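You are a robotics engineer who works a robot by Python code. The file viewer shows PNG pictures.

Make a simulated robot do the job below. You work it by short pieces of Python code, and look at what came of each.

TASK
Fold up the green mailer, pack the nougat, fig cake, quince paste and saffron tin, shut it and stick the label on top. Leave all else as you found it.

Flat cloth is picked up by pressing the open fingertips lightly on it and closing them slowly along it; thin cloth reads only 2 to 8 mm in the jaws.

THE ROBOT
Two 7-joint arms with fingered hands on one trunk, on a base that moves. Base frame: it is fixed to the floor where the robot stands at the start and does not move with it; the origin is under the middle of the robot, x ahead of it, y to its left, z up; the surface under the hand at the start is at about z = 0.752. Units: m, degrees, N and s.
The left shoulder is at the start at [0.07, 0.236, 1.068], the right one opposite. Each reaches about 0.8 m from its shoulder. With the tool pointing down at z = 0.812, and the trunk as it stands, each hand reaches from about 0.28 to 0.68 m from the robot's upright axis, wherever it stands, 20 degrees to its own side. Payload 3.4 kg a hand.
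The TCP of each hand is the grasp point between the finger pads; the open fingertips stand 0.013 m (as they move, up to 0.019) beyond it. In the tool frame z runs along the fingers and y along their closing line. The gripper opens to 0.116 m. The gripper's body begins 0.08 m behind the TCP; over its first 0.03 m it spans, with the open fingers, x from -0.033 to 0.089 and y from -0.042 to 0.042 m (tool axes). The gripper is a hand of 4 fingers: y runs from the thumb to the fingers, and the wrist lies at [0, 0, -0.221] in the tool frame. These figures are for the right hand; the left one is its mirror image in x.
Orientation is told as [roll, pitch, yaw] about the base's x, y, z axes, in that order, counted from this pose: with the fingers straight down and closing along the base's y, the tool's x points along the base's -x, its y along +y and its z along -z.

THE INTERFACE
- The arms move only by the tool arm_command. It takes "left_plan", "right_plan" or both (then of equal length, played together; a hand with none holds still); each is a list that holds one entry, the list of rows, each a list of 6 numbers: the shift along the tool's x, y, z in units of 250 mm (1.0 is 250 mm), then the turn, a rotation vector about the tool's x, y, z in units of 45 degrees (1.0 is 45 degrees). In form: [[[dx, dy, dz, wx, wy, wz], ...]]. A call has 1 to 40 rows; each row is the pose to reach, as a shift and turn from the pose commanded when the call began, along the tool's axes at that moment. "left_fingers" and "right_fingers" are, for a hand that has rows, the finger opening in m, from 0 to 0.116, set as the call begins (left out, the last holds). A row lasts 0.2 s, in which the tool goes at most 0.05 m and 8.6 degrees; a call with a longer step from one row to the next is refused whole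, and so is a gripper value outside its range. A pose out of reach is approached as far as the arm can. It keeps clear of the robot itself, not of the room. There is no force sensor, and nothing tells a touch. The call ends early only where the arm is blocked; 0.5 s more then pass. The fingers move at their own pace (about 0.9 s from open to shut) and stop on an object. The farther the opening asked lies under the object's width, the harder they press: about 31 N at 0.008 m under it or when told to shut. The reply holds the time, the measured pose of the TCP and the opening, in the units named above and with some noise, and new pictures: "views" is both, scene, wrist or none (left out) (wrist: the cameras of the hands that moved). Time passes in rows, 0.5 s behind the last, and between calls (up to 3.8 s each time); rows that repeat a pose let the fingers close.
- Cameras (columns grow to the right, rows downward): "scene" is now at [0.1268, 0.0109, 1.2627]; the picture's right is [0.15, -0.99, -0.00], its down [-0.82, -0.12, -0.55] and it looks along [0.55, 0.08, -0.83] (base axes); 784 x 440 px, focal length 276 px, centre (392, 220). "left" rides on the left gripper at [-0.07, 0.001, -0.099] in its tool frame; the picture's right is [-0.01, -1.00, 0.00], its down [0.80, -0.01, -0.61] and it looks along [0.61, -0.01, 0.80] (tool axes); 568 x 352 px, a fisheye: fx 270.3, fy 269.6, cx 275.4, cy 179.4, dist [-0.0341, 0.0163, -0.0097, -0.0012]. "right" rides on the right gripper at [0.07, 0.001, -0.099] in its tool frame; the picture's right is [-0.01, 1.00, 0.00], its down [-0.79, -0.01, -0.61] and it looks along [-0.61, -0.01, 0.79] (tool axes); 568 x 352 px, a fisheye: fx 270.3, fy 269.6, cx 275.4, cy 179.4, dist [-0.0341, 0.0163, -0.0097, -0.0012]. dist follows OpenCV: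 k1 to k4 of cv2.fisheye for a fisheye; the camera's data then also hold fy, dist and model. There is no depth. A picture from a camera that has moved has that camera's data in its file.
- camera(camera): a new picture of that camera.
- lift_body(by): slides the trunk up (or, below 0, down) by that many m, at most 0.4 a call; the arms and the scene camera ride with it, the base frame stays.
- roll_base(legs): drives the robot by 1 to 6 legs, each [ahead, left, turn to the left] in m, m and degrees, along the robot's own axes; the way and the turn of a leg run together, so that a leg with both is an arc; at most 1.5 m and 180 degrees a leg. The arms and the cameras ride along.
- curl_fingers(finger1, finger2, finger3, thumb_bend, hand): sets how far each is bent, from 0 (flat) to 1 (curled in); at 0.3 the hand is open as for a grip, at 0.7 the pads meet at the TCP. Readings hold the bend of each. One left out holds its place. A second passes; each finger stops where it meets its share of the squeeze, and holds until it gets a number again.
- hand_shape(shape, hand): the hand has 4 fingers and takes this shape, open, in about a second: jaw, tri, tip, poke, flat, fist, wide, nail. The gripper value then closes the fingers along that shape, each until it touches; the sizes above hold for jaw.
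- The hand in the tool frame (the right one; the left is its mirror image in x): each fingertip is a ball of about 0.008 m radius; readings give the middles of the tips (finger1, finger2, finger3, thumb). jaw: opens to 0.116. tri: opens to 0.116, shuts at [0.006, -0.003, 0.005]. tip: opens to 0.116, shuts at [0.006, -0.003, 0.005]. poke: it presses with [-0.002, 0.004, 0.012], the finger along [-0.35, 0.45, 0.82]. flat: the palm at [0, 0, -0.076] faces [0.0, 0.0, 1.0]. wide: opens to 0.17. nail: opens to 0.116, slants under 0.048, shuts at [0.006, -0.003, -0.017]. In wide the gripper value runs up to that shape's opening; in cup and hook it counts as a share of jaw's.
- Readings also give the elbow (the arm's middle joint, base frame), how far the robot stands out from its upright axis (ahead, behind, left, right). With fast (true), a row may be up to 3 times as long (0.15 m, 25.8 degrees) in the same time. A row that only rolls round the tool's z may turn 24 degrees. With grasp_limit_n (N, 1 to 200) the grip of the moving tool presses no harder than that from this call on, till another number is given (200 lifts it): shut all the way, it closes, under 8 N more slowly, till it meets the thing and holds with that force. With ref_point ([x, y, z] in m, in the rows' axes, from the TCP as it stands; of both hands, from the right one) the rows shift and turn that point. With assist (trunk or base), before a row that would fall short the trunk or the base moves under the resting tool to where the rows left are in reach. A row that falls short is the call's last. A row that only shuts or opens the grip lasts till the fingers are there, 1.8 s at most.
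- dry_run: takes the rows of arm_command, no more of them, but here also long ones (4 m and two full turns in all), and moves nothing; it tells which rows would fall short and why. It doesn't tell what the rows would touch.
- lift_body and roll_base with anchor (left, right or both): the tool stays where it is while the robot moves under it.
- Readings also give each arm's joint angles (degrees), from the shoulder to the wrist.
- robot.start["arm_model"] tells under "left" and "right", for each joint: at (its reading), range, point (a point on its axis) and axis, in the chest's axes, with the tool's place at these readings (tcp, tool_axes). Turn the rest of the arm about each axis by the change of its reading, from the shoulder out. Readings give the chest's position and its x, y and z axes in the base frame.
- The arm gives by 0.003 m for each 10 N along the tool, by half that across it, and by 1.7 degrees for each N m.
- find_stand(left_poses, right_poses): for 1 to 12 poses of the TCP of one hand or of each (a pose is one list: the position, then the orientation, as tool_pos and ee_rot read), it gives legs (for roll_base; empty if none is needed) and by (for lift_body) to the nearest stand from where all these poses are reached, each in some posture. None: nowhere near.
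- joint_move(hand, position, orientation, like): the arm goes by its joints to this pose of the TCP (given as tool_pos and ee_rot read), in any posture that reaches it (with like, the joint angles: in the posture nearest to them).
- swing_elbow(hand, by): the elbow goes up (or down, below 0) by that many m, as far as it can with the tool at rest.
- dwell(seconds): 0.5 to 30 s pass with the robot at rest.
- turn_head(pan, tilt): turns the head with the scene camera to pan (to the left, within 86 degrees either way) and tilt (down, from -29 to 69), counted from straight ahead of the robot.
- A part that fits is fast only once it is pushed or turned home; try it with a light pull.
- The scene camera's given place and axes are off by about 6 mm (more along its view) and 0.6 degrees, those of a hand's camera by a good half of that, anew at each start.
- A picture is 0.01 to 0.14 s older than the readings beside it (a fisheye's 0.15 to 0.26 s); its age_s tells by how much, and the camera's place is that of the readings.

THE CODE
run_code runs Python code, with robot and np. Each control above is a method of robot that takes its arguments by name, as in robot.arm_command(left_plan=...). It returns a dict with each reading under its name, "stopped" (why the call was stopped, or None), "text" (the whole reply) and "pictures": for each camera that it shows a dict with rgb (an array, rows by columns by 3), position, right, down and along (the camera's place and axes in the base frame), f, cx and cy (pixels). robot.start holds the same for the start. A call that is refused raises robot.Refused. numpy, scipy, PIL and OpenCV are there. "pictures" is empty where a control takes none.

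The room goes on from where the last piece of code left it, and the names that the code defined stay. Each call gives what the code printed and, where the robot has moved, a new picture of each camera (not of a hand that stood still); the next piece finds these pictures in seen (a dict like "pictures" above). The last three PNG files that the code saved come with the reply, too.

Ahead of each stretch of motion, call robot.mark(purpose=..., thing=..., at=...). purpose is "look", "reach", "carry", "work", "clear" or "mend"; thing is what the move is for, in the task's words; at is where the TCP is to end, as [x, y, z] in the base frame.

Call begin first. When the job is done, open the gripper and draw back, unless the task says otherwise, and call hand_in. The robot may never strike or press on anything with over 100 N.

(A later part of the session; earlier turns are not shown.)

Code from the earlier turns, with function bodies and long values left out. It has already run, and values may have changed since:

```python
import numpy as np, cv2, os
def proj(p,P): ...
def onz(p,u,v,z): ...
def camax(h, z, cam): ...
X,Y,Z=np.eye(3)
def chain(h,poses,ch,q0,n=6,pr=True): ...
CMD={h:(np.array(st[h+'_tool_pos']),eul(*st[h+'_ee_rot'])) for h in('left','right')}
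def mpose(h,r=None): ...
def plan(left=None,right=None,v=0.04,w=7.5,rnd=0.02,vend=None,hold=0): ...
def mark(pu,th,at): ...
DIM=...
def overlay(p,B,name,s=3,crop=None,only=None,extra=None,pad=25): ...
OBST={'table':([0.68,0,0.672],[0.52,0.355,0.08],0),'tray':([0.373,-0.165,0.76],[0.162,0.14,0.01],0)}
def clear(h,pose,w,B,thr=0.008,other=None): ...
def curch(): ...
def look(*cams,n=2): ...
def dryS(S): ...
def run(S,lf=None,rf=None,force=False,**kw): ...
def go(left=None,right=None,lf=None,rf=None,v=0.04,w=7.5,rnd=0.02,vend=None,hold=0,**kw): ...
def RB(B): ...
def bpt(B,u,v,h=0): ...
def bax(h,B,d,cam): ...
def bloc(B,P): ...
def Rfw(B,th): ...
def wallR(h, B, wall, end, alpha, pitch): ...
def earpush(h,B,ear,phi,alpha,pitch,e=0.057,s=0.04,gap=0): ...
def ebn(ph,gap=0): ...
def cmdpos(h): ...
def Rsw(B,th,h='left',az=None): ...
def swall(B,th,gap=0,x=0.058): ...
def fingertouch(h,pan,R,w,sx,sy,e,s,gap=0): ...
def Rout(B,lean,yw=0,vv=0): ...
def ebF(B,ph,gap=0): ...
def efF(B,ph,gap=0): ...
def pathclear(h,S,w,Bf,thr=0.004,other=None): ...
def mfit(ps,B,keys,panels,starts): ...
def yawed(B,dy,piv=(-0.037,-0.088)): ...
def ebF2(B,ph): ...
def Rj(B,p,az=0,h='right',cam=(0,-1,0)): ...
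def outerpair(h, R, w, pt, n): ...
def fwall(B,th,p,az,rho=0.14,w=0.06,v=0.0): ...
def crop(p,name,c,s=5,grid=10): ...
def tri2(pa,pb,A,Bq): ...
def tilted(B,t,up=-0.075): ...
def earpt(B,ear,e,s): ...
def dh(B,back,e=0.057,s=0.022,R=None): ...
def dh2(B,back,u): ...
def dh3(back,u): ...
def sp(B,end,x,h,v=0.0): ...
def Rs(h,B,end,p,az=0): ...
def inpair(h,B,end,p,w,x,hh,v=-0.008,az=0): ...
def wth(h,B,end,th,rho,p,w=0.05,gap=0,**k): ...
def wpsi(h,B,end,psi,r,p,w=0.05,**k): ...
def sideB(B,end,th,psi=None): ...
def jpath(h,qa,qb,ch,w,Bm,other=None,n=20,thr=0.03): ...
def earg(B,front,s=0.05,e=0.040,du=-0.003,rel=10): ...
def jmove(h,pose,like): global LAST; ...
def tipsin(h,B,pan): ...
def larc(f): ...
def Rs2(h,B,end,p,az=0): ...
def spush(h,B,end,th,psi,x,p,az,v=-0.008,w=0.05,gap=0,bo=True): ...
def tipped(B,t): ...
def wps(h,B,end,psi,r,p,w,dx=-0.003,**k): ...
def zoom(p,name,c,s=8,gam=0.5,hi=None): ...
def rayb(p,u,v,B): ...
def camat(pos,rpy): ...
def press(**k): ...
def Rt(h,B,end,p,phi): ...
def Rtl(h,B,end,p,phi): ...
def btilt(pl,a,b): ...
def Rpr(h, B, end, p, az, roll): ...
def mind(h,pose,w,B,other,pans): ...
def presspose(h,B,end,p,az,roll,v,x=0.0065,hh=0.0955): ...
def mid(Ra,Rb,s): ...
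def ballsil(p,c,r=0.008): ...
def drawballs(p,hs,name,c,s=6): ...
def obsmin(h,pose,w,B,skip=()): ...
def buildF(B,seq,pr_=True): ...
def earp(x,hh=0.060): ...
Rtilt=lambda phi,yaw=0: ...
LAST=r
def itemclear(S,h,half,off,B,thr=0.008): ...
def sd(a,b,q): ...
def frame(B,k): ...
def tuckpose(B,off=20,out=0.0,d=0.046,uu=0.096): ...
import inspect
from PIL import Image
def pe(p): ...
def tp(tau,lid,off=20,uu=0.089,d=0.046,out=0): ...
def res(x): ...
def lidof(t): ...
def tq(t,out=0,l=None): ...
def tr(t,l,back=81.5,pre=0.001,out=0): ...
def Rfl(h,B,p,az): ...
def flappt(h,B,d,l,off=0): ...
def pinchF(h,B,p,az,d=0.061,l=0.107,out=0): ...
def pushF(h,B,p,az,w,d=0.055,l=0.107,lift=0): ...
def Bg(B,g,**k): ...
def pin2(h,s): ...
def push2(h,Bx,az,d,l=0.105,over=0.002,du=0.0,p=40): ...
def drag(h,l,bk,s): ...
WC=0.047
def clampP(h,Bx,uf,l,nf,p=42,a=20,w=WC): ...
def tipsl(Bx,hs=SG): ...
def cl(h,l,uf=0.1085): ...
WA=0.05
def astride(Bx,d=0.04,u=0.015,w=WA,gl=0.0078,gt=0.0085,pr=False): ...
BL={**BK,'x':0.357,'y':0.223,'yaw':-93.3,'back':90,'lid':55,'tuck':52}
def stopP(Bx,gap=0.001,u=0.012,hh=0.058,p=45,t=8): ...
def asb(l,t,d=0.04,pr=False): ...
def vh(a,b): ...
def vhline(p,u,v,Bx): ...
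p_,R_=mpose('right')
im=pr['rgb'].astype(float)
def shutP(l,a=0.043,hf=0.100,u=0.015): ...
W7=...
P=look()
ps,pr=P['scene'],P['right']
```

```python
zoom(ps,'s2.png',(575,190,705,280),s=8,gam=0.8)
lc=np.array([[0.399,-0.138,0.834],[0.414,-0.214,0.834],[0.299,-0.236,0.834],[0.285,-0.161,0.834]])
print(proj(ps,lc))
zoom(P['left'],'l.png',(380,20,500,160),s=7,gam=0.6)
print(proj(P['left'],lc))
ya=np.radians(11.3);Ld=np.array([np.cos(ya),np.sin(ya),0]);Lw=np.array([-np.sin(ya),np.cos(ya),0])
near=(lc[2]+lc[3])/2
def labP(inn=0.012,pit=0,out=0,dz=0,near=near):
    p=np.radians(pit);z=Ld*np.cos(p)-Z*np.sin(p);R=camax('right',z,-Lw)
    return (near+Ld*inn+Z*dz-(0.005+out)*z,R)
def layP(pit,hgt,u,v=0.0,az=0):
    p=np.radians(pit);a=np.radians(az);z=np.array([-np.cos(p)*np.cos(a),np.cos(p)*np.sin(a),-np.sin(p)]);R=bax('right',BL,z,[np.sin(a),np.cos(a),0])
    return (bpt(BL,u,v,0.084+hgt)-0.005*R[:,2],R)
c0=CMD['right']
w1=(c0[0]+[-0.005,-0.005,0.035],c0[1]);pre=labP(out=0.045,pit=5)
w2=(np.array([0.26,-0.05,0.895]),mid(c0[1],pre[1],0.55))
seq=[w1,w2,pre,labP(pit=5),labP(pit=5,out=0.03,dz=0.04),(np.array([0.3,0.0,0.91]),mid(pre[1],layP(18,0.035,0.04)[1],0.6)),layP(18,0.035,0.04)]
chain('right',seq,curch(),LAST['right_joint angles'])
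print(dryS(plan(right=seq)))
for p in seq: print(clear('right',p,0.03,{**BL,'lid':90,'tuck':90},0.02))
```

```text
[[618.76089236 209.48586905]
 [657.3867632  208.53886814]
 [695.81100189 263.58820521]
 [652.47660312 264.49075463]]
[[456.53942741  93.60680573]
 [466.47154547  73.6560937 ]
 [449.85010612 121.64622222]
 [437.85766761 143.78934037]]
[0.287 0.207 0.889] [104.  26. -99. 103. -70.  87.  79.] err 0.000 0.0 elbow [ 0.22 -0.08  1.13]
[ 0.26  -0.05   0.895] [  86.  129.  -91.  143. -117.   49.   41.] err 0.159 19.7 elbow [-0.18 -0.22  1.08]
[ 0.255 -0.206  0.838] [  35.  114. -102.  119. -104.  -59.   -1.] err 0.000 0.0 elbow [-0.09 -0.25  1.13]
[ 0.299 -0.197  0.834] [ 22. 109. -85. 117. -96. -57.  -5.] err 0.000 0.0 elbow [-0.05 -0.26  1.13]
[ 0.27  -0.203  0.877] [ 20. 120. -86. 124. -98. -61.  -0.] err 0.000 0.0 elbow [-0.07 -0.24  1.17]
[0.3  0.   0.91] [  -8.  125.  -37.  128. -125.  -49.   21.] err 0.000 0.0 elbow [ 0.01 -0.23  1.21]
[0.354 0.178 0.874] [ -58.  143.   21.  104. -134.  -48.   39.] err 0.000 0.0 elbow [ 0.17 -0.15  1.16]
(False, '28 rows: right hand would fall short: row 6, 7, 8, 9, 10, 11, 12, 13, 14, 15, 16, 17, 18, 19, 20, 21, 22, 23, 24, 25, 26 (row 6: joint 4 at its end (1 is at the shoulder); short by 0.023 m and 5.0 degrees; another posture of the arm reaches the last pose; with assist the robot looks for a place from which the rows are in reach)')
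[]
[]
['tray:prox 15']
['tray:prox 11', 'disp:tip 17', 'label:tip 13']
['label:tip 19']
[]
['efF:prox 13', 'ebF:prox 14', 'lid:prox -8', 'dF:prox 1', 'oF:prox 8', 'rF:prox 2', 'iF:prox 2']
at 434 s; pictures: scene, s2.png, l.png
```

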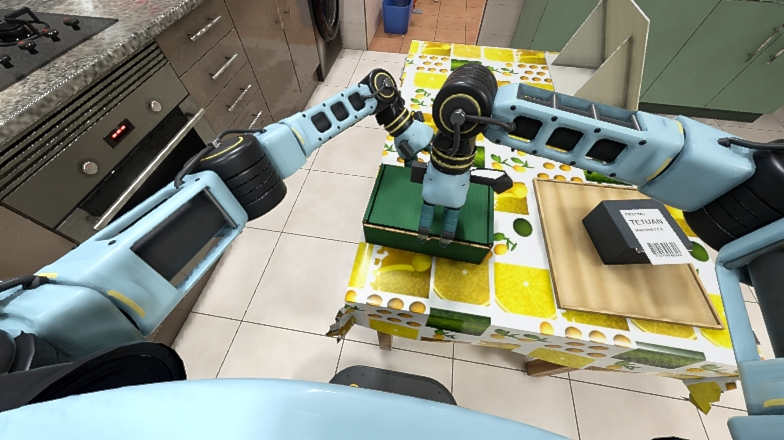

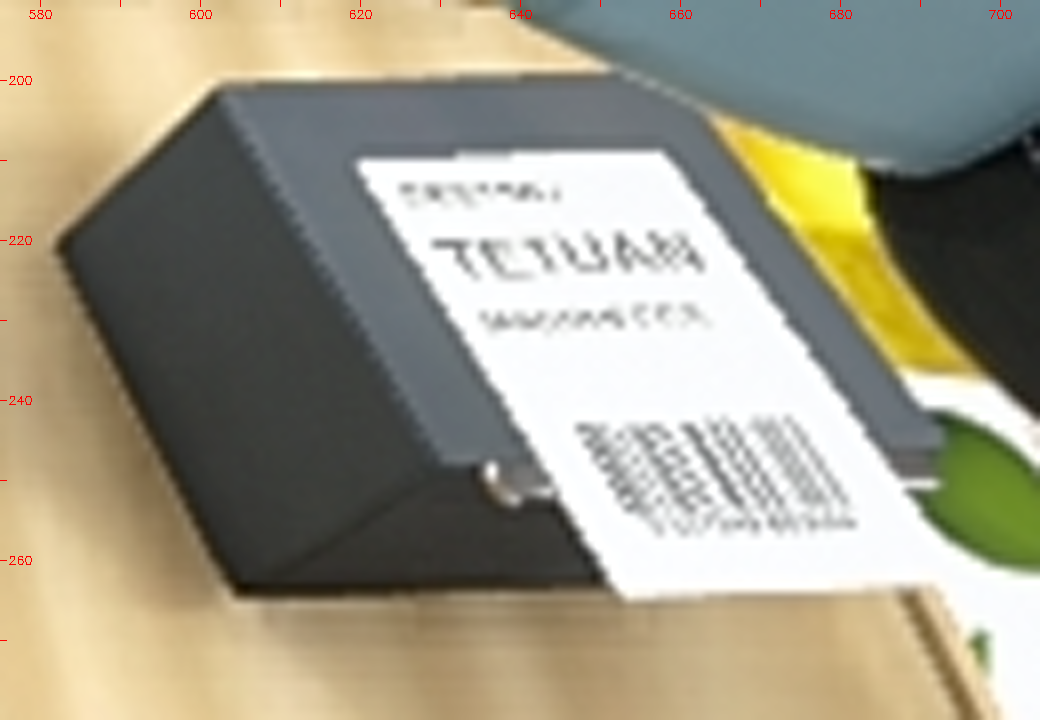

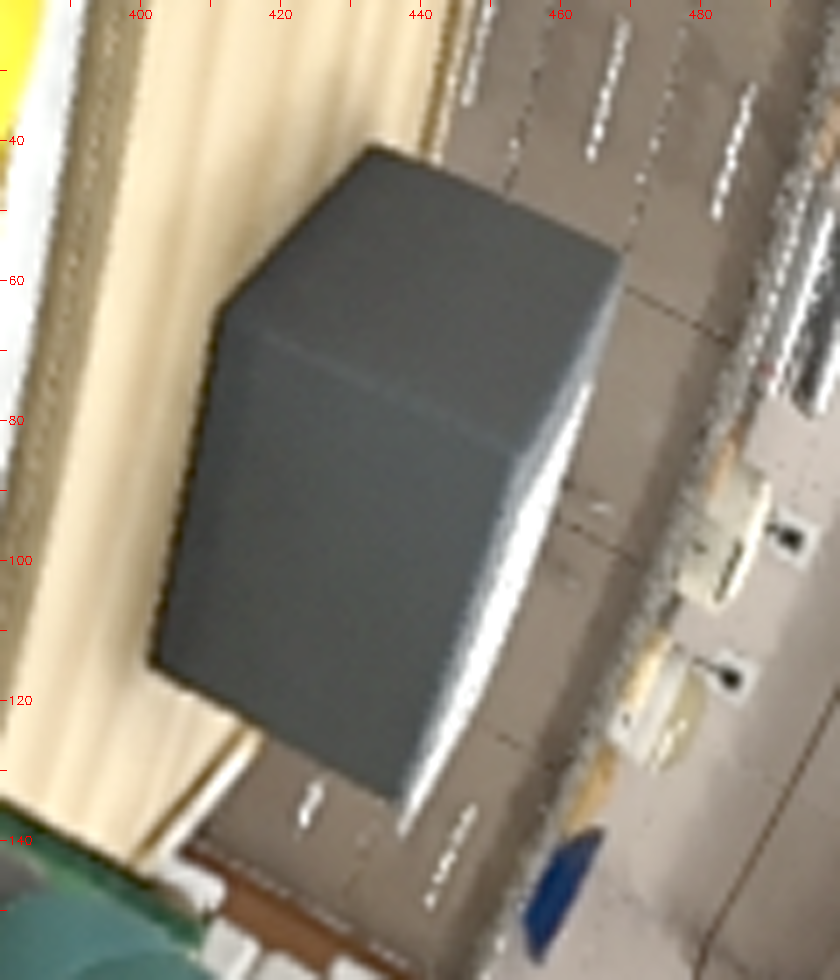

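```python
BS={**BL,'lid':90,'tuck':88}
c0=CMD['right']
def Rl_(pit,yaw):
    p=np.radians(pit);a=np.radians(yaw);d=np.array([np.cos(a),np.sin(a),0]);wv=np.array([-np.sin(a),np.cos(a),0])
    return camax('right',d*np.cos(p)-Z*np.sin(p),-wv)
for pit in (5,10):
  pre=labP(out=0.04,pit=pit)
  go1=[(c0[0]+[0.0,-0.01,0.035],c0[1]),(np.array([0.30,-0.03,0.905]),Rl_(78,3)),(np.array([0.262,-0.175,0.885]),Rl_(45,9)),(pre[0]+[-0.004,0,0.006],Rl_(pit+8,11.3)),pre,labP(pit=pit)]
  print('go',dryS(plan(right=go1)))
  q=chain('right',go1,curch(),LAST['right_joint angles'])
  for nm,back in (('a',[labP(pit=pit,out=0.02,dz=0.03),(np.array([0.33,-0.12,0.93]),Rl_(22,40)),(np.array([0.36,0.03,0.93]),Rl_(22,75)),layP(21,0.037,0.046)]),
                  ('b',[labP(pit=pit,out=0.02,dz=0.03),(np.array([0.33,-0.17,0.95]),Rl_(40,30)),(np.array([0.36,0.0,0.95]),Rl_(35,75)),layP(21,0.037,0.046)])):
    print(nm,dryS(plan(right=go1+back)))
    chain('right',back,curch(),q)
```

```text
go (True, '19 rows: every row is in reach')
[0.292 0.202 0.889] [104.  26. -99. 102. -70.  87.  77.] err 0.000 0.0 elbow [ 0.22 -0.08  1.13]
[ 0.3   -0.03   0.905] [106.  78. -95. 130. -90.  88.  49.] err 0.000 0.0 elbow [ 0.05 -0.25  1.09]
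[ 0.262 -0.175  0.885] [ 80. 132. -91. 140. -92.  35.  -1.] err 0.000 0.0 elbow [-0.19 -0.22  1.1 ]
[ 0.256 -0.205  0.844] [ 100.  141. -129.  125.   -5.   20. -118.] err 0.000 0.0 elbow [-0.23 -0.18  1.02]
[ 0.26  -0.205  0.838] [ 105.  140. -137.  119.   11.   27. -137.] err 0.000 0.0 elbow [-0.22 -0.18  1.  ]
[ 0.299 -0.197  0.834] [ 115.  137. -142.  117.    8.   21. -135.] err 0.000 0.0 elbow [-0.19 -0.19  0.97]
a (True, '32 rows: every row is in reach')
[ 0.279 -0.201  0.866] [ 106.  139. -133.  123.    9.   22. -132.] err 0.000 0.0 elbow [-0.21 -0.19  1.  ]
[ 0.33 -0.12  0.93] [ 62. 116. -81. 120.  -7.  32. -94.] err 0.000 0.0 elbow [-0.11 -0.25  1.12]
[0.36 0.03 0.93] [ 58.  84. -66. 107. -28.  52. -81.] err 0.000 0.0 elbow [ 0.02 -0.26  1.05]
[0.354 0.172 0.876] [ 58.  61. -72. 105. -41.  45. -77.] err 0.000 0.0 elbow [ 0.1  -0.22  0.99]
b (True, '35 rows: every row is in reach')
[ 0.279 -0.201  0.866] [ 106.  139. -133.  123.    9.   22. -132.] err 0.000 0.0 elbow [-0.21 -0.19  1.  ]
[ 0.33 -0.17  0.95] [ 32. 127. -50. 119. -16.  31. -68.] err 0.000 0.0 elbow [-0.1  -0.22  1.2 ]
[0.36 0.   0.95] [ 26.  74. -15. 106. -57.  72. -56.] err 0.000 0.0 elbow [ 0.03 -0.25  1.01]
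[0.354 0.172 0.876] [ 28.  47. -32. 105. -67.  62. -62.] err 0.000 0.0 elbow [ 0.08 -0.18  0.91]
go (True, '19 rows: every row is in reach')
[0.292 0.202 0.889] [104.  26. -99. 102. -70.  87.  77.] err 0.000 0.0 elbow [ 0.22 -0.08  1.13]
[ 0.3   -0.03   0.905] [106.  78. -95. 130. -90.  88.  49.] err 0.000 0.0 elbow [ 0.05 -0.25  1.09]
[ 0.262 -0.175  0.885] [ 80. 132. -91. 140. -92.  35.  -1.] err 0.000 0.0 elbow [-0.19 -0.22  1.1 ]
[ 0.256 -0.205  0.848] [  96.  140. -124.  127.  -17.   17. -102.] err 0.000 0.0 elbow [-0.23 -0.19  1.03]
[ 0.26  -0.205  0.842] [ 100.  139. -132.  122.    8.   22. -131.] err 0.000 0.0 elbow [-0.22 -0.19  1.02]
[ 0.299 -0.197  0.835] [ 109.  134. -137.  120.    8.   17. -131.] err 0.000 0.0 elbow [-0.19 -0.2   0.99]
a (True, '31 rows: every row is in reach')
[ 0.28  -0.201  0.868] [  99.  137. -127.  125.    8.   18. -126.] err 0.000 0.0 elbow [-0.21 -0.2   1.02]
[ 0.33 -0.12  0.93] [ 61. 116. -80. 120.  -6.  32. -94.] err 0.000 0.0 elbow [-0.11 -0.25  1.12]
[0.36 0.03 0.93] [ 57.  84. -65. 107. -28.  52. -81.] err 0.000 0.0 elbow [ 0.02 -0.26  1.05]
[0.354 0.172 0.876] [ 57.  61. -71. 105. -41.  46. -77.] err 0.000 0.0 elbow [ 0.1  -0.22  0.99]
b (True, '34 rows: every row is in reach')
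[ 0.28  -0.201  0.868] [  99.  137. -127.  125.    8.   18. -126.] err 0.000 0.0 elbow [-0.21 -0.2   1.02]
[ 0.33 -0.17  0.95] [ 32. 128. -50. 119. -15.  31. -68.] err 0.000 0.0 elbow [-0.1  -0.22  1.21]
[0.36 0.   0.95] [ 26.  74. -15. 106. -57.  72. -56.] err 0.000 0.0 elbow [ 0.03 -0.25  1.01]
[0.354 0.172 0.876] [ 28.  47. -32. 105. -67.  62. -62.] err 0.000 0.0 elbow [ 0.08 -0.18  0.91]
at 434 s; pictures: scene
```

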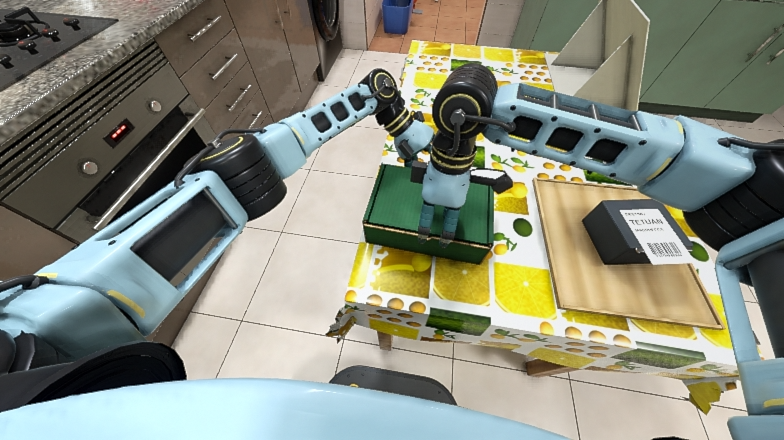

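```python
def LP(u,hh,v=0.0,p=70,Bx=None):
    Bx=Bx or BS;p=np.radians(p);R=bax('left',Bx,[np.cos(p),0,-np.sin(p)],[0,1,0])
    return (bpt(Bx,u,v,hh)-0.005*R[:,2],R)
pit=5;pre=labP(out=0.04,pit=pit)
gr=[(c0[0]+[0.0,-0.01,0.035],c0[1]),(np.array([0.30,-0.03,0.905]),Rl_(78,3)),(np.array([0.255,-0.175,0.885]),Rl_(45,9)),(pre[0]+[-0.006,0,0.006],Rl_(pit+8,11.3)),pre]
l0=CMD['left'];vh_=RB(BS)[:,1]
gl=[(l0[0]+vh_*0.012+[0,0,0.01],l0[1]),(bpt(BS,-0.03,0.115,0.135),mid(l0[1],LP(0,0)[1],0.5)),LP(-0.07,0.145)]
S=plan(left=gl,right=gr,v=0.04,w=6,rnd=0.02)
for i in range(len(S['left'])):
    a=clear('left',S['left'][i],0.03,BS,0.015,other=('right',S['right'][i],0.03));b=clear('right',S['right'][i],0.03,BS,0.02)
    if a or b: print(i,a,b)
print(dryS(S))
```

```text
0 ['back:tip 4', 'lid:mid 7'] ['lid:tip 14']
1 ['back:tip 8', 'lid:mid 11'] []
2 ['back:tip 11', 'lid:tip 12'] []
3 ['back:tip 13', 'lid:tip 14'] []
4 ['back:tip 12'] []
5 ['back:tip 12', 'lid:mid 13'] []
6 ['back:tip 12', 'lid:tip 13'] []
19 [] ['tray:prox 17']
20 [] ['tray:prox 15']
(True, '21 rows: every row is in reach')
at 434 s; pictures: scene
```

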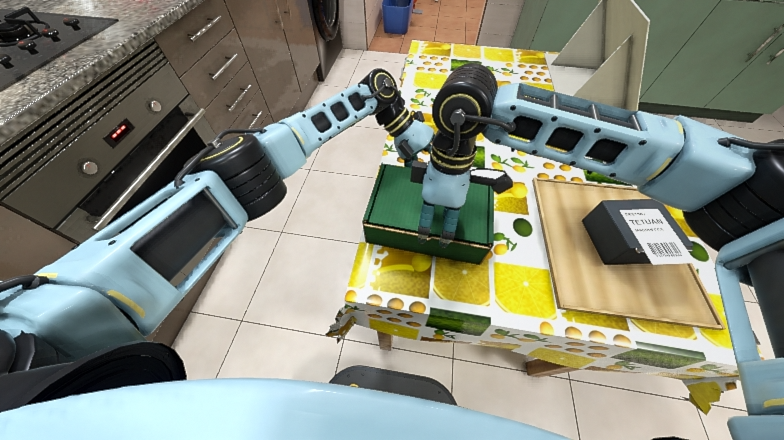

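```python
mark('clear','green mailer',list(gr[0][0]))
go(left=[(l0[0]+vh_*0.014+[0,0,0.02],l0[1])],right=[gr[0]],v=0.02)
P=look();ps,pr=P['scene'],P['right']
zoom(ps,'s2.png',(350,150,520,275),s=6,gam=0.6)
overlay(pr,BS,'r.png',s=2,crop=(0,0,568,352),only=['lid','oF','front','oN'])
```

```text
left at [0.4783 0.2055 0.821 ] [-45.2, 5.8, -9.1] err mm [ 0.1 -0.1 -1.1] deg 0.2 w 0.0481 q [75.6, 0.6, -69.2, 27.0, -69.3, 80.6, -78.1]
right at [0.2919 0.2022 0.8883] [7.9, -0.1, 86.9] err mm [ 0.1  0.5 -0.6] deg 0.3 w 0.0501 q [91.0, 26.7, -84.2, 103.0, -80.1, 97.0, 80.8]
at 436 s; pictures: scene, right, left, s2.png, r.png
```

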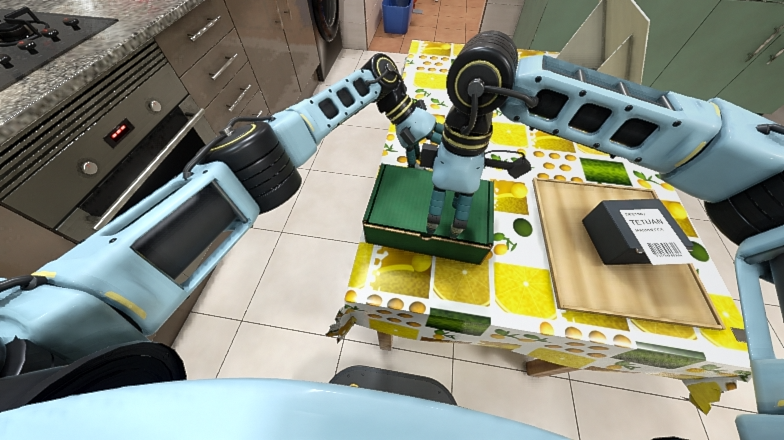

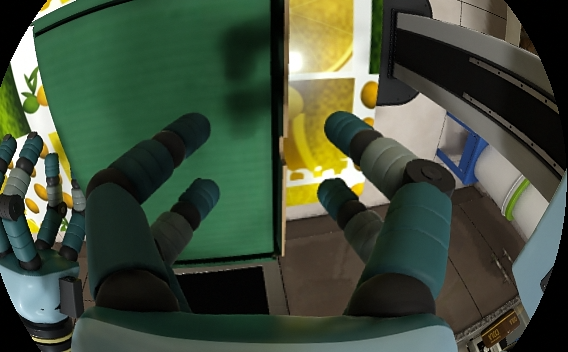

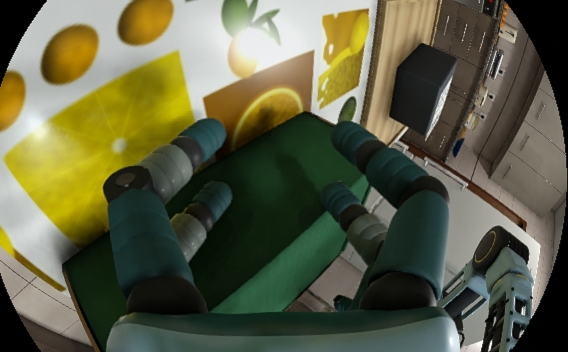

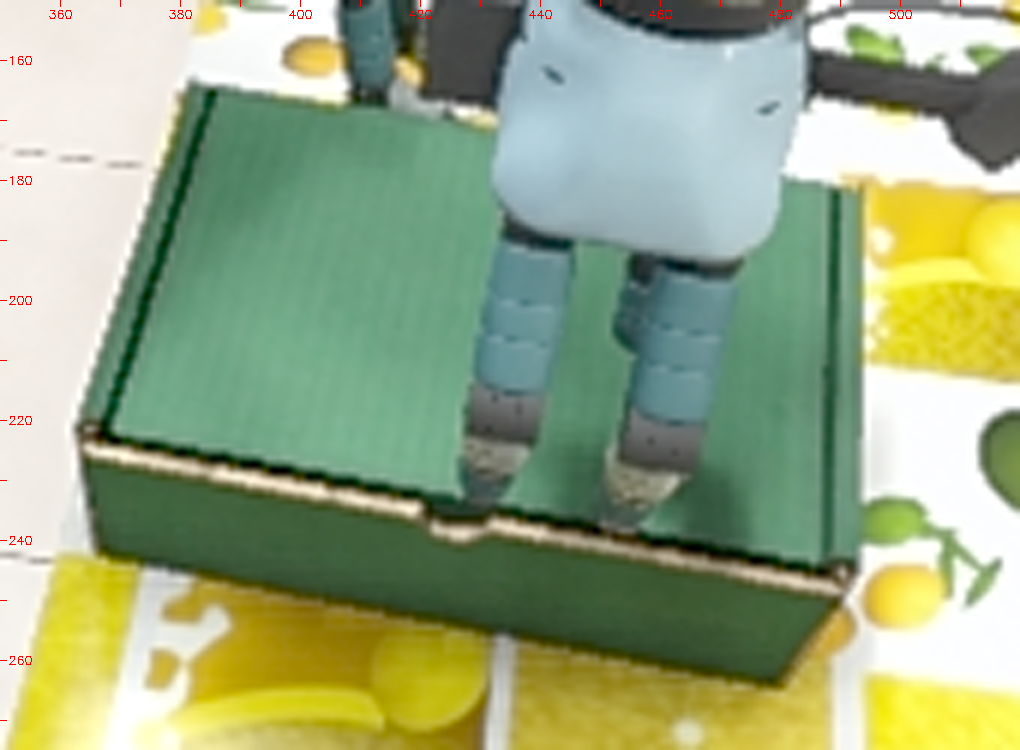

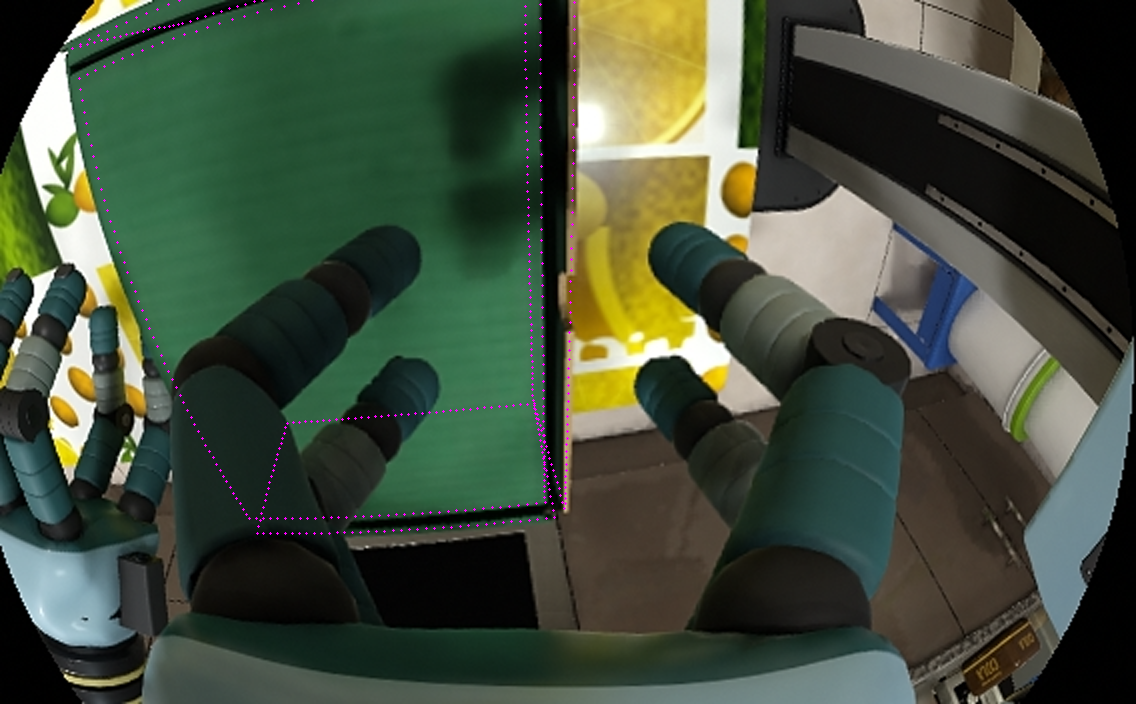

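```python
S=plan(left=gl[1:],right=gr[1:],v=0.04,w=6,rnd=0.02)
for i in range(len(S['left'])):
    a=clear('left',S['left'][i],0.03 if i<3 else 0,BS,0.012,other=('right',S['right'][i],0.03));b=clear('right',S['right'][i],0.03,BS,0.015)
    if a or b: print(i,a,b)
mark('reach','label',list(pre[0]))
run(S,lf=0.0,rf=0.026)
P=look();ps,pr=P['scene'],P['right']
Image.fromarray(pr['rgb']).resize((1136,704),Image.BICUBIC).save('r.png')
print(proj(pr,lc)*2,LAST['right_elbow'])
```

```text
19 [] ['tray:prox 15']
left at [0.3599 0.2947 0.9029] [-19.8, 0.1, -3.4] err mm [-1.2  0.1 -0.3] deg 0.2 w 0.0 q [85.3, 36.0, -76.9, 98.9, -81.9, 83.7, -31.2]
right at [ 0.2601 -0.205   0.8381] [-85.0, -0.1, 101.4] err mm [ 0.3 -0.1  0.2] deg 0.1 w 0.0262 q [112.6, 146.7, -137.4, 119.3, -9.2, 27.6, -120.6]
[[521.52324385 230.11663307]
 [517.04996768  79.63116897]
 [532.31059852 138.93775966]
 [537.69436748 373.33596295]] [-0.2285, -0.1605, 0.9661]
at 441 s; pictures: scene, right, left, r.png
```

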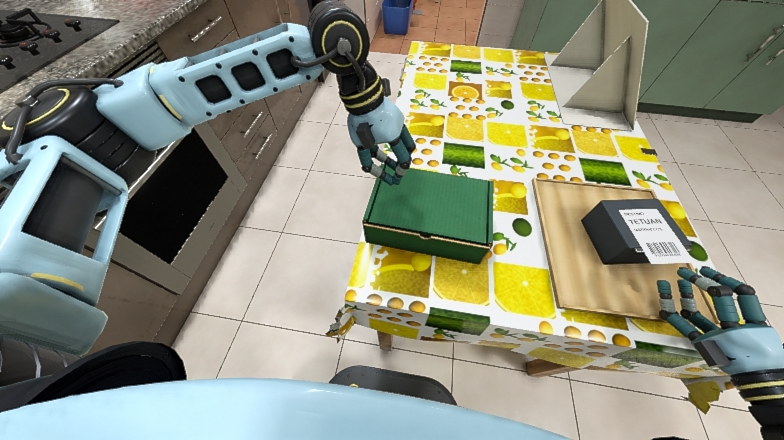

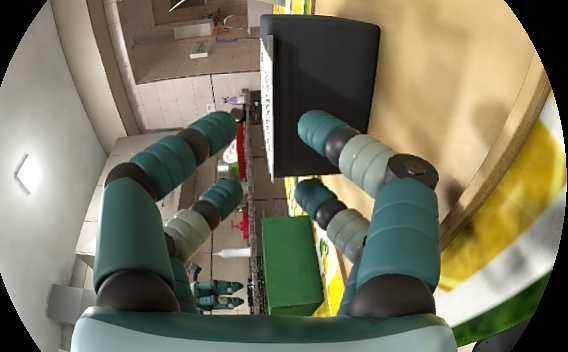

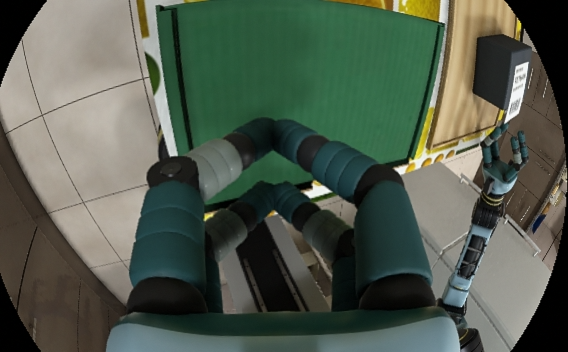

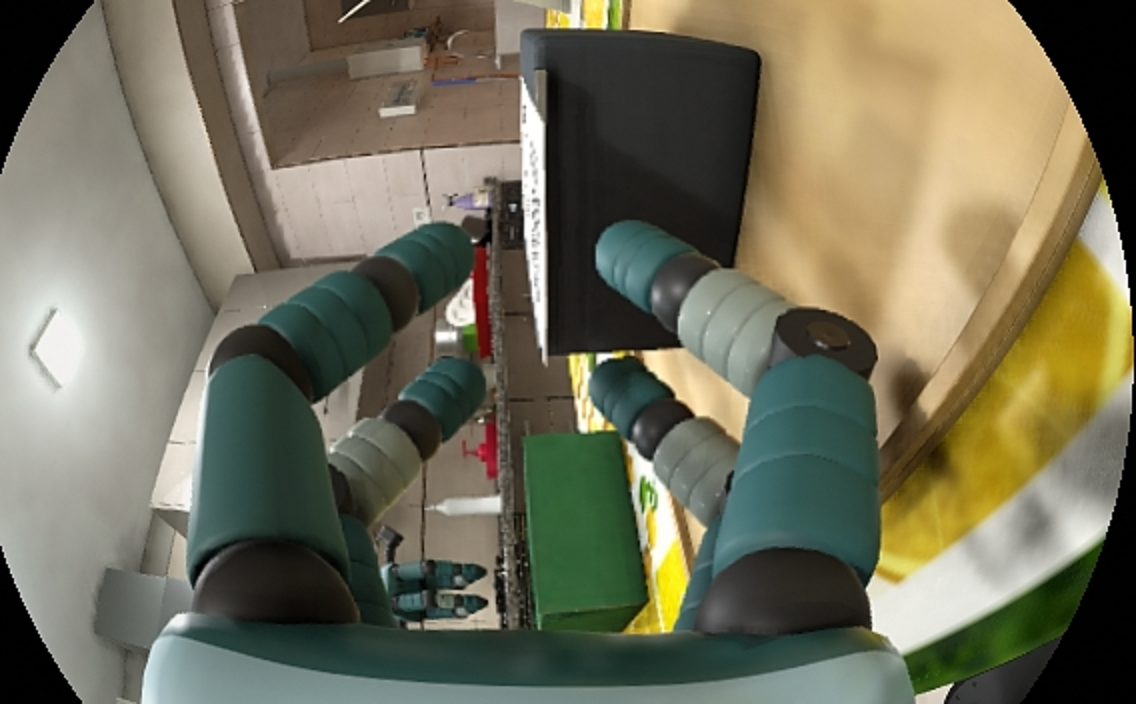

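```python
zoom(pr,'r.png',(245,10,295,190),s=6,gam=0.7)
zoom(ps,'s2.png',(600,190,730,300),s=7,gam=1.3)
zoom(P['left'],'l.png',(465,25,545,145),s=8,gam=0.8)
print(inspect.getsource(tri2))
print(tri2(ps,pr,(652.5,264.7),(272.3,182.2)))
print(tri2(ps,pr,(695.5,263.3),(271.8,61.3)))
print(tri2(ps,pr,(619,209.7),(263.5,115)))
print(tri2(ps,pr,(658,208.8),(260.5,39)))
```

```text
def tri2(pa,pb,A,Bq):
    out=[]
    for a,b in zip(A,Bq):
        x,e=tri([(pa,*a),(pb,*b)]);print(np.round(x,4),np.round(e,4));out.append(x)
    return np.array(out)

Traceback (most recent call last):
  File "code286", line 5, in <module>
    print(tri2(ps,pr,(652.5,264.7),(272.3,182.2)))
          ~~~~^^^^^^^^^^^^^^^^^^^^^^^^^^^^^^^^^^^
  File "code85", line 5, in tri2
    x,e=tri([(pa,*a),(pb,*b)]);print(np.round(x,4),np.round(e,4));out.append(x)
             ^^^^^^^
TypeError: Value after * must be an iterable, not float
at 441 s; pictures: r.png, s2.png, l.png
```

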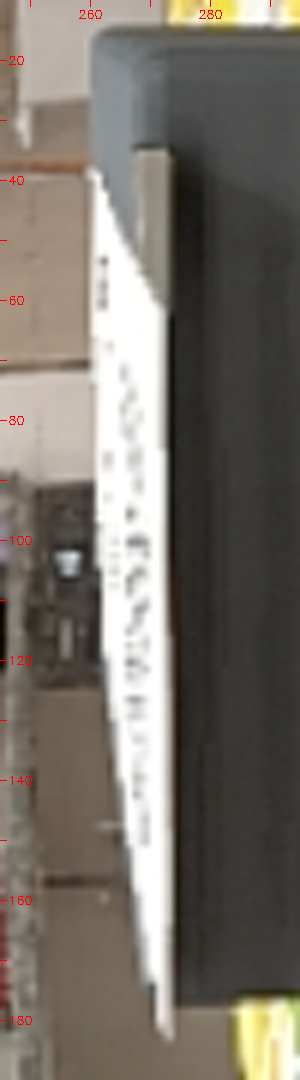

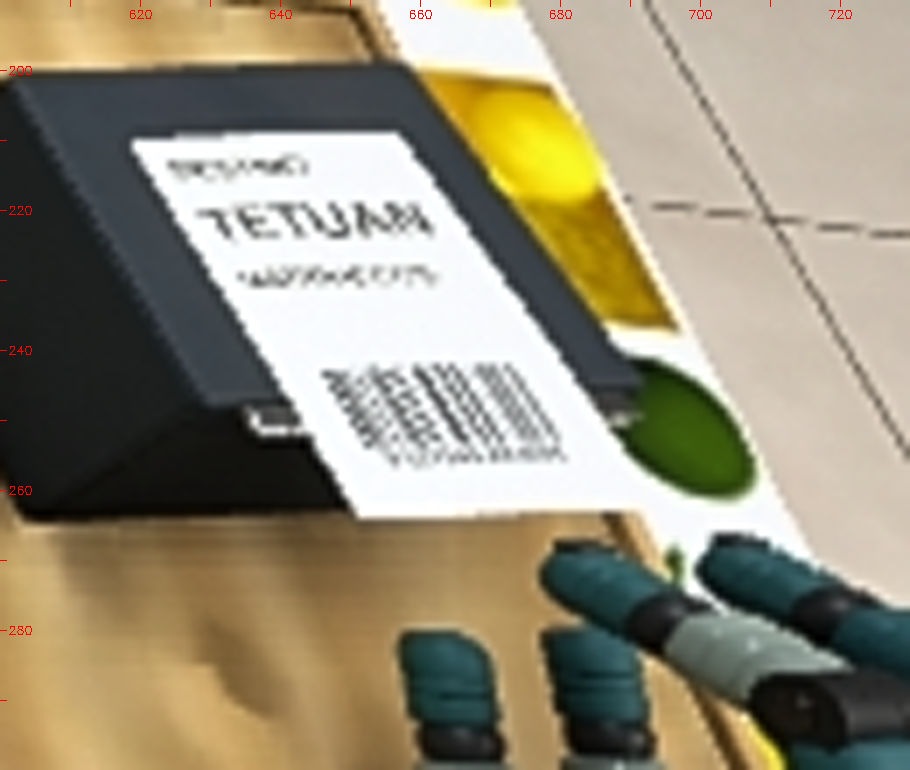

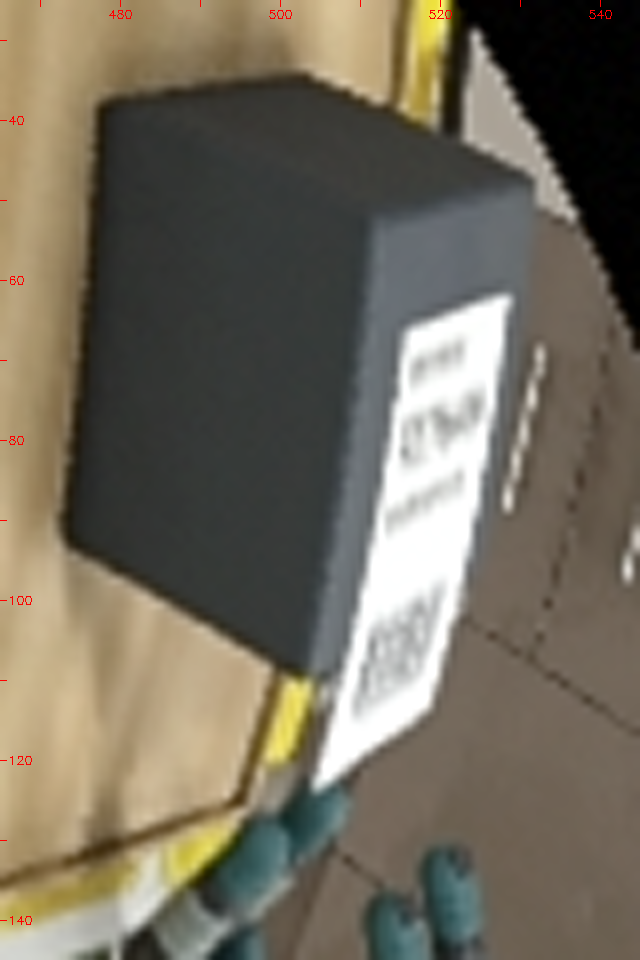

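```python
Q=tri2(ps,pr,[(650.5,263.7),(693.8,262.5),(618.2,209.5),(656.5,208.2),(691.5,250)],[(272.8,182.5),(272,61.3),(261.5,118),(260,38),(272,34.5)])
print(np.linalg.norm(Q[0]-Q[1]),np.linalg.norm(Q[0]-Q[2]),np.linalg.norm(Q[1]-Q[3]))
print(np.degrees(np.arctan2(*(Q[2]+Q[3]-Q[0]-Q[1])[1::-1])),np.degrees(np.arctan2(*(Q[0]-Q[1])[1::-1])))
print('bar from edge',(Q[4]-Q[1])@Ld)
print(onz(ps,636,251.8,0.830),onz(ps,691.5,250.3,0.830))
print(proj(P['left'],Q))
```

```text
[ 0.2871 -0.1625  0.8313] [0. 0.]
[ 0.3022 -0.2392  0.8308] [0. 0.]
[ 0.3968 -0.1368  0.8345] [0.0013 0.0013]
[ 0.4153 -0.2156  0.8328] [0.0003 0.0003]
[ 0.3284 -0.2464  0.8294] [0.0008 0.0008]
0.0781180496167415 0.11278297355998457 0.11554752868318793
12.474997416287382 101.17715981994401
bar from edge 0.024270556121009028
[ 0.30845018 -0.1463687   0.83      ] [ 0.32797535 -0.24662496  0.83      ]
[[505.01584352 122.78835591]
 [519.46154182 112.32634324]
 [516.46698225  66.40388316]
 [529.48318216  59.82125303]
 [523.27066857 100.21449674]]
at 441 s; pictures: none, as the robot has not moved
```

```python
near=(Q[0]+Q[1])/2
OBST['label']=([0.35,-0.189,0.832],[0.05,0.039,0.0005],11.5)
g=labP(inn=0.011,pit=4,near=near)
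mark('reach','label',list(g[0]))
go(right=[labP(inn=0.011,pit=4,near=near,out=0.018),g],v=0.015,rnd=0.006,vend=(0.008,0.005),force=True)
P=look('scene','right');ps,pr=P['scene'],P['right']
Image.fromarray(pr['rgb']).resize((1136,704),Image.BICUBIC).save('r.png')
zoom(ps,'s2.png',(600,190,730,300),s=7,gam=1.0)
```

```text
right at [ 0.302  -0.1979  0.8288] [-86.0, -0.3, 101.5] err mm [ 1.5  1.8 -2.6] deg 0.4 w 0.0262 q [118.8, 139.3, -143.6, 115.7, -0.1, 23.0, -129.0]
at 443 s; pictures: scene, right, r.png, s2.png
```

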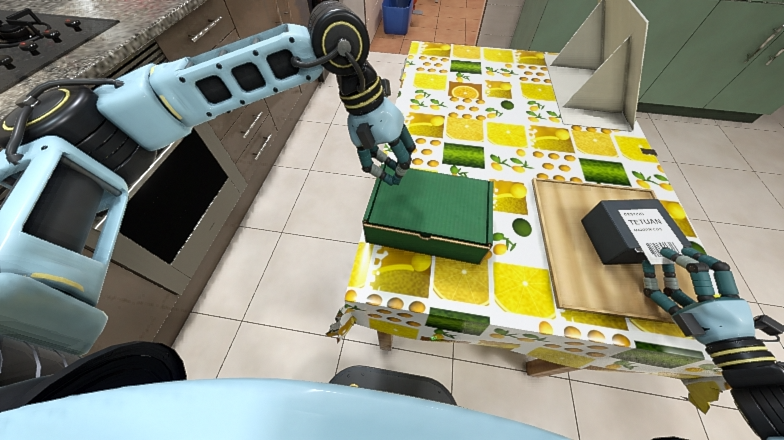

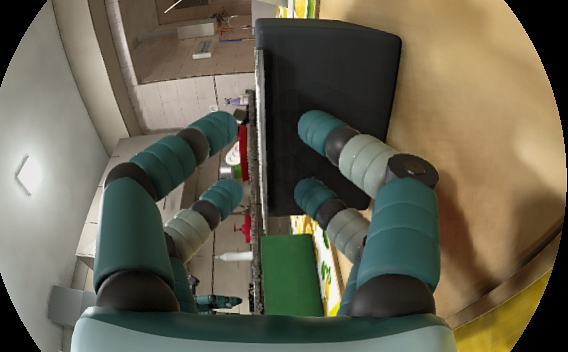

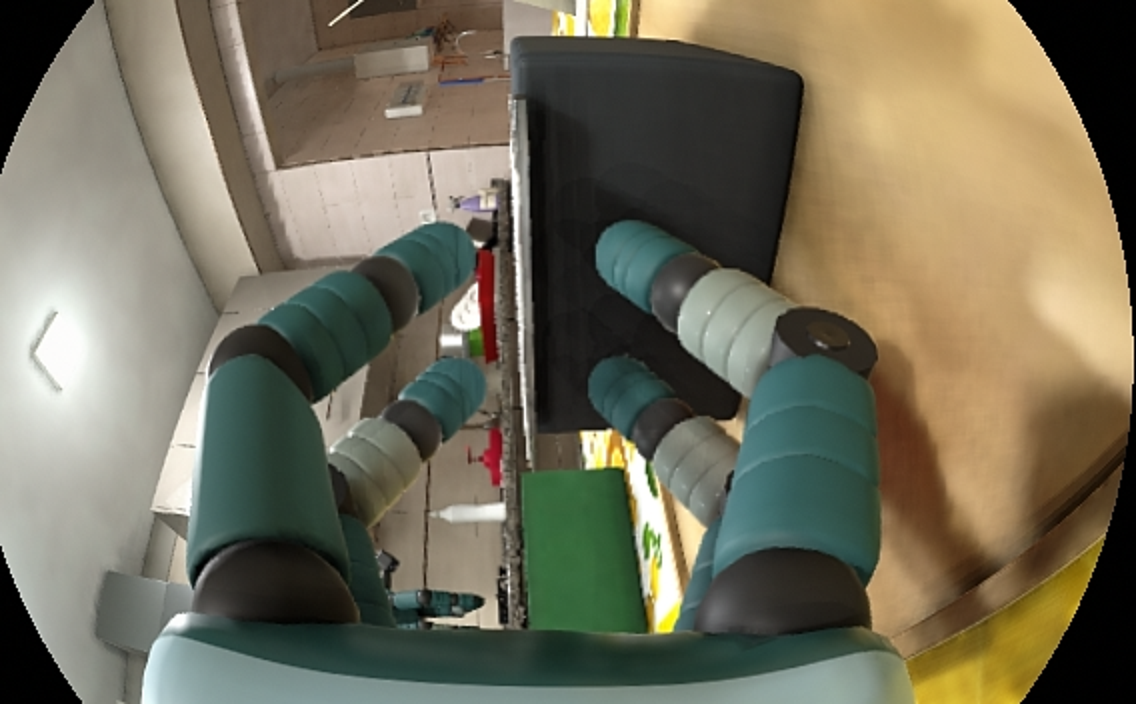

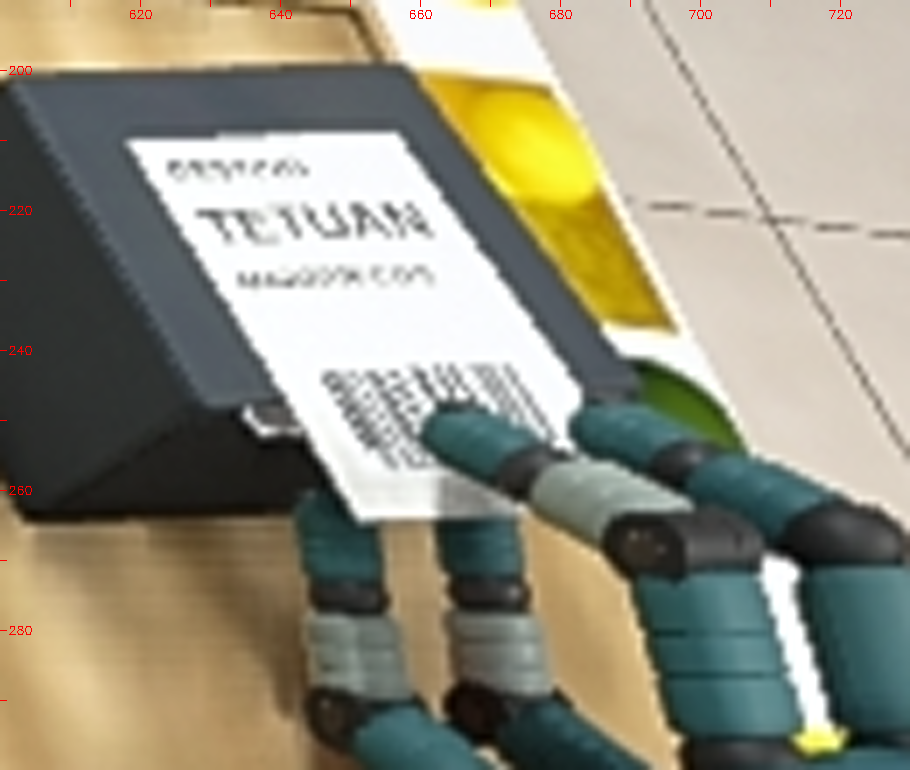

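```python
g2=(g[0]+[-0.0005,-0.001,0.003],g[1])
run({'right':[g2,g2,g2]},rf=0.0,force=True)
print(LAST['right_fingertips'])
mark('work','label',list(g2[0]-Ld*0.02+[0,0,0.014]))
go(right=[(g2[0]-Ld*0.008+[0,0,0.002],g[1]),(g2[0]-Ld*0.02+[0,0,0.012],g[1])],v=0.005,rnd=0.003,force=True)
P=look('scene','right','left');ps,pr=P['scene'],P['right']
Image.fromarray(pr['rgb']).resize((1136,704),Image.BICUBIC).save('r.png')
zoom(ps,'s2.png',(580,180,730,300),s=7,gam=1.0)
zoom(P['left'],'l.png',(465,25,545,145),s=8,gam=0.8)
```

```text
right at [ 0.3002 -0.2     0.833 ] [-86.0, -0.3, 101.5] err mm [ 0.2  0.7 -1.4] deg 0.4 w 0.0 q [118.2, 139.2, -142.8, 116.0, 0.0, 23.0, -128.5]
[[0.0187, 0.0109, 0.0038], [-0.0189, 0.0082, 0.0038], [-0.0189, -0.0093, 0.0041], [0.0187, -0.0069, 0.0045]]
right at [ 0.2808 -0.2028  0.8452] [-86.0, -0.3, 101.5] err mm [ 0.4  1.8 -1.2] deg 0.4 w 0.0 q [111.4, 140.3, -138.3, 118.7, 4.3, 25.0, -130.7]
at 446 s; pictures: scene, right, r.png, s2.png, l.png
```

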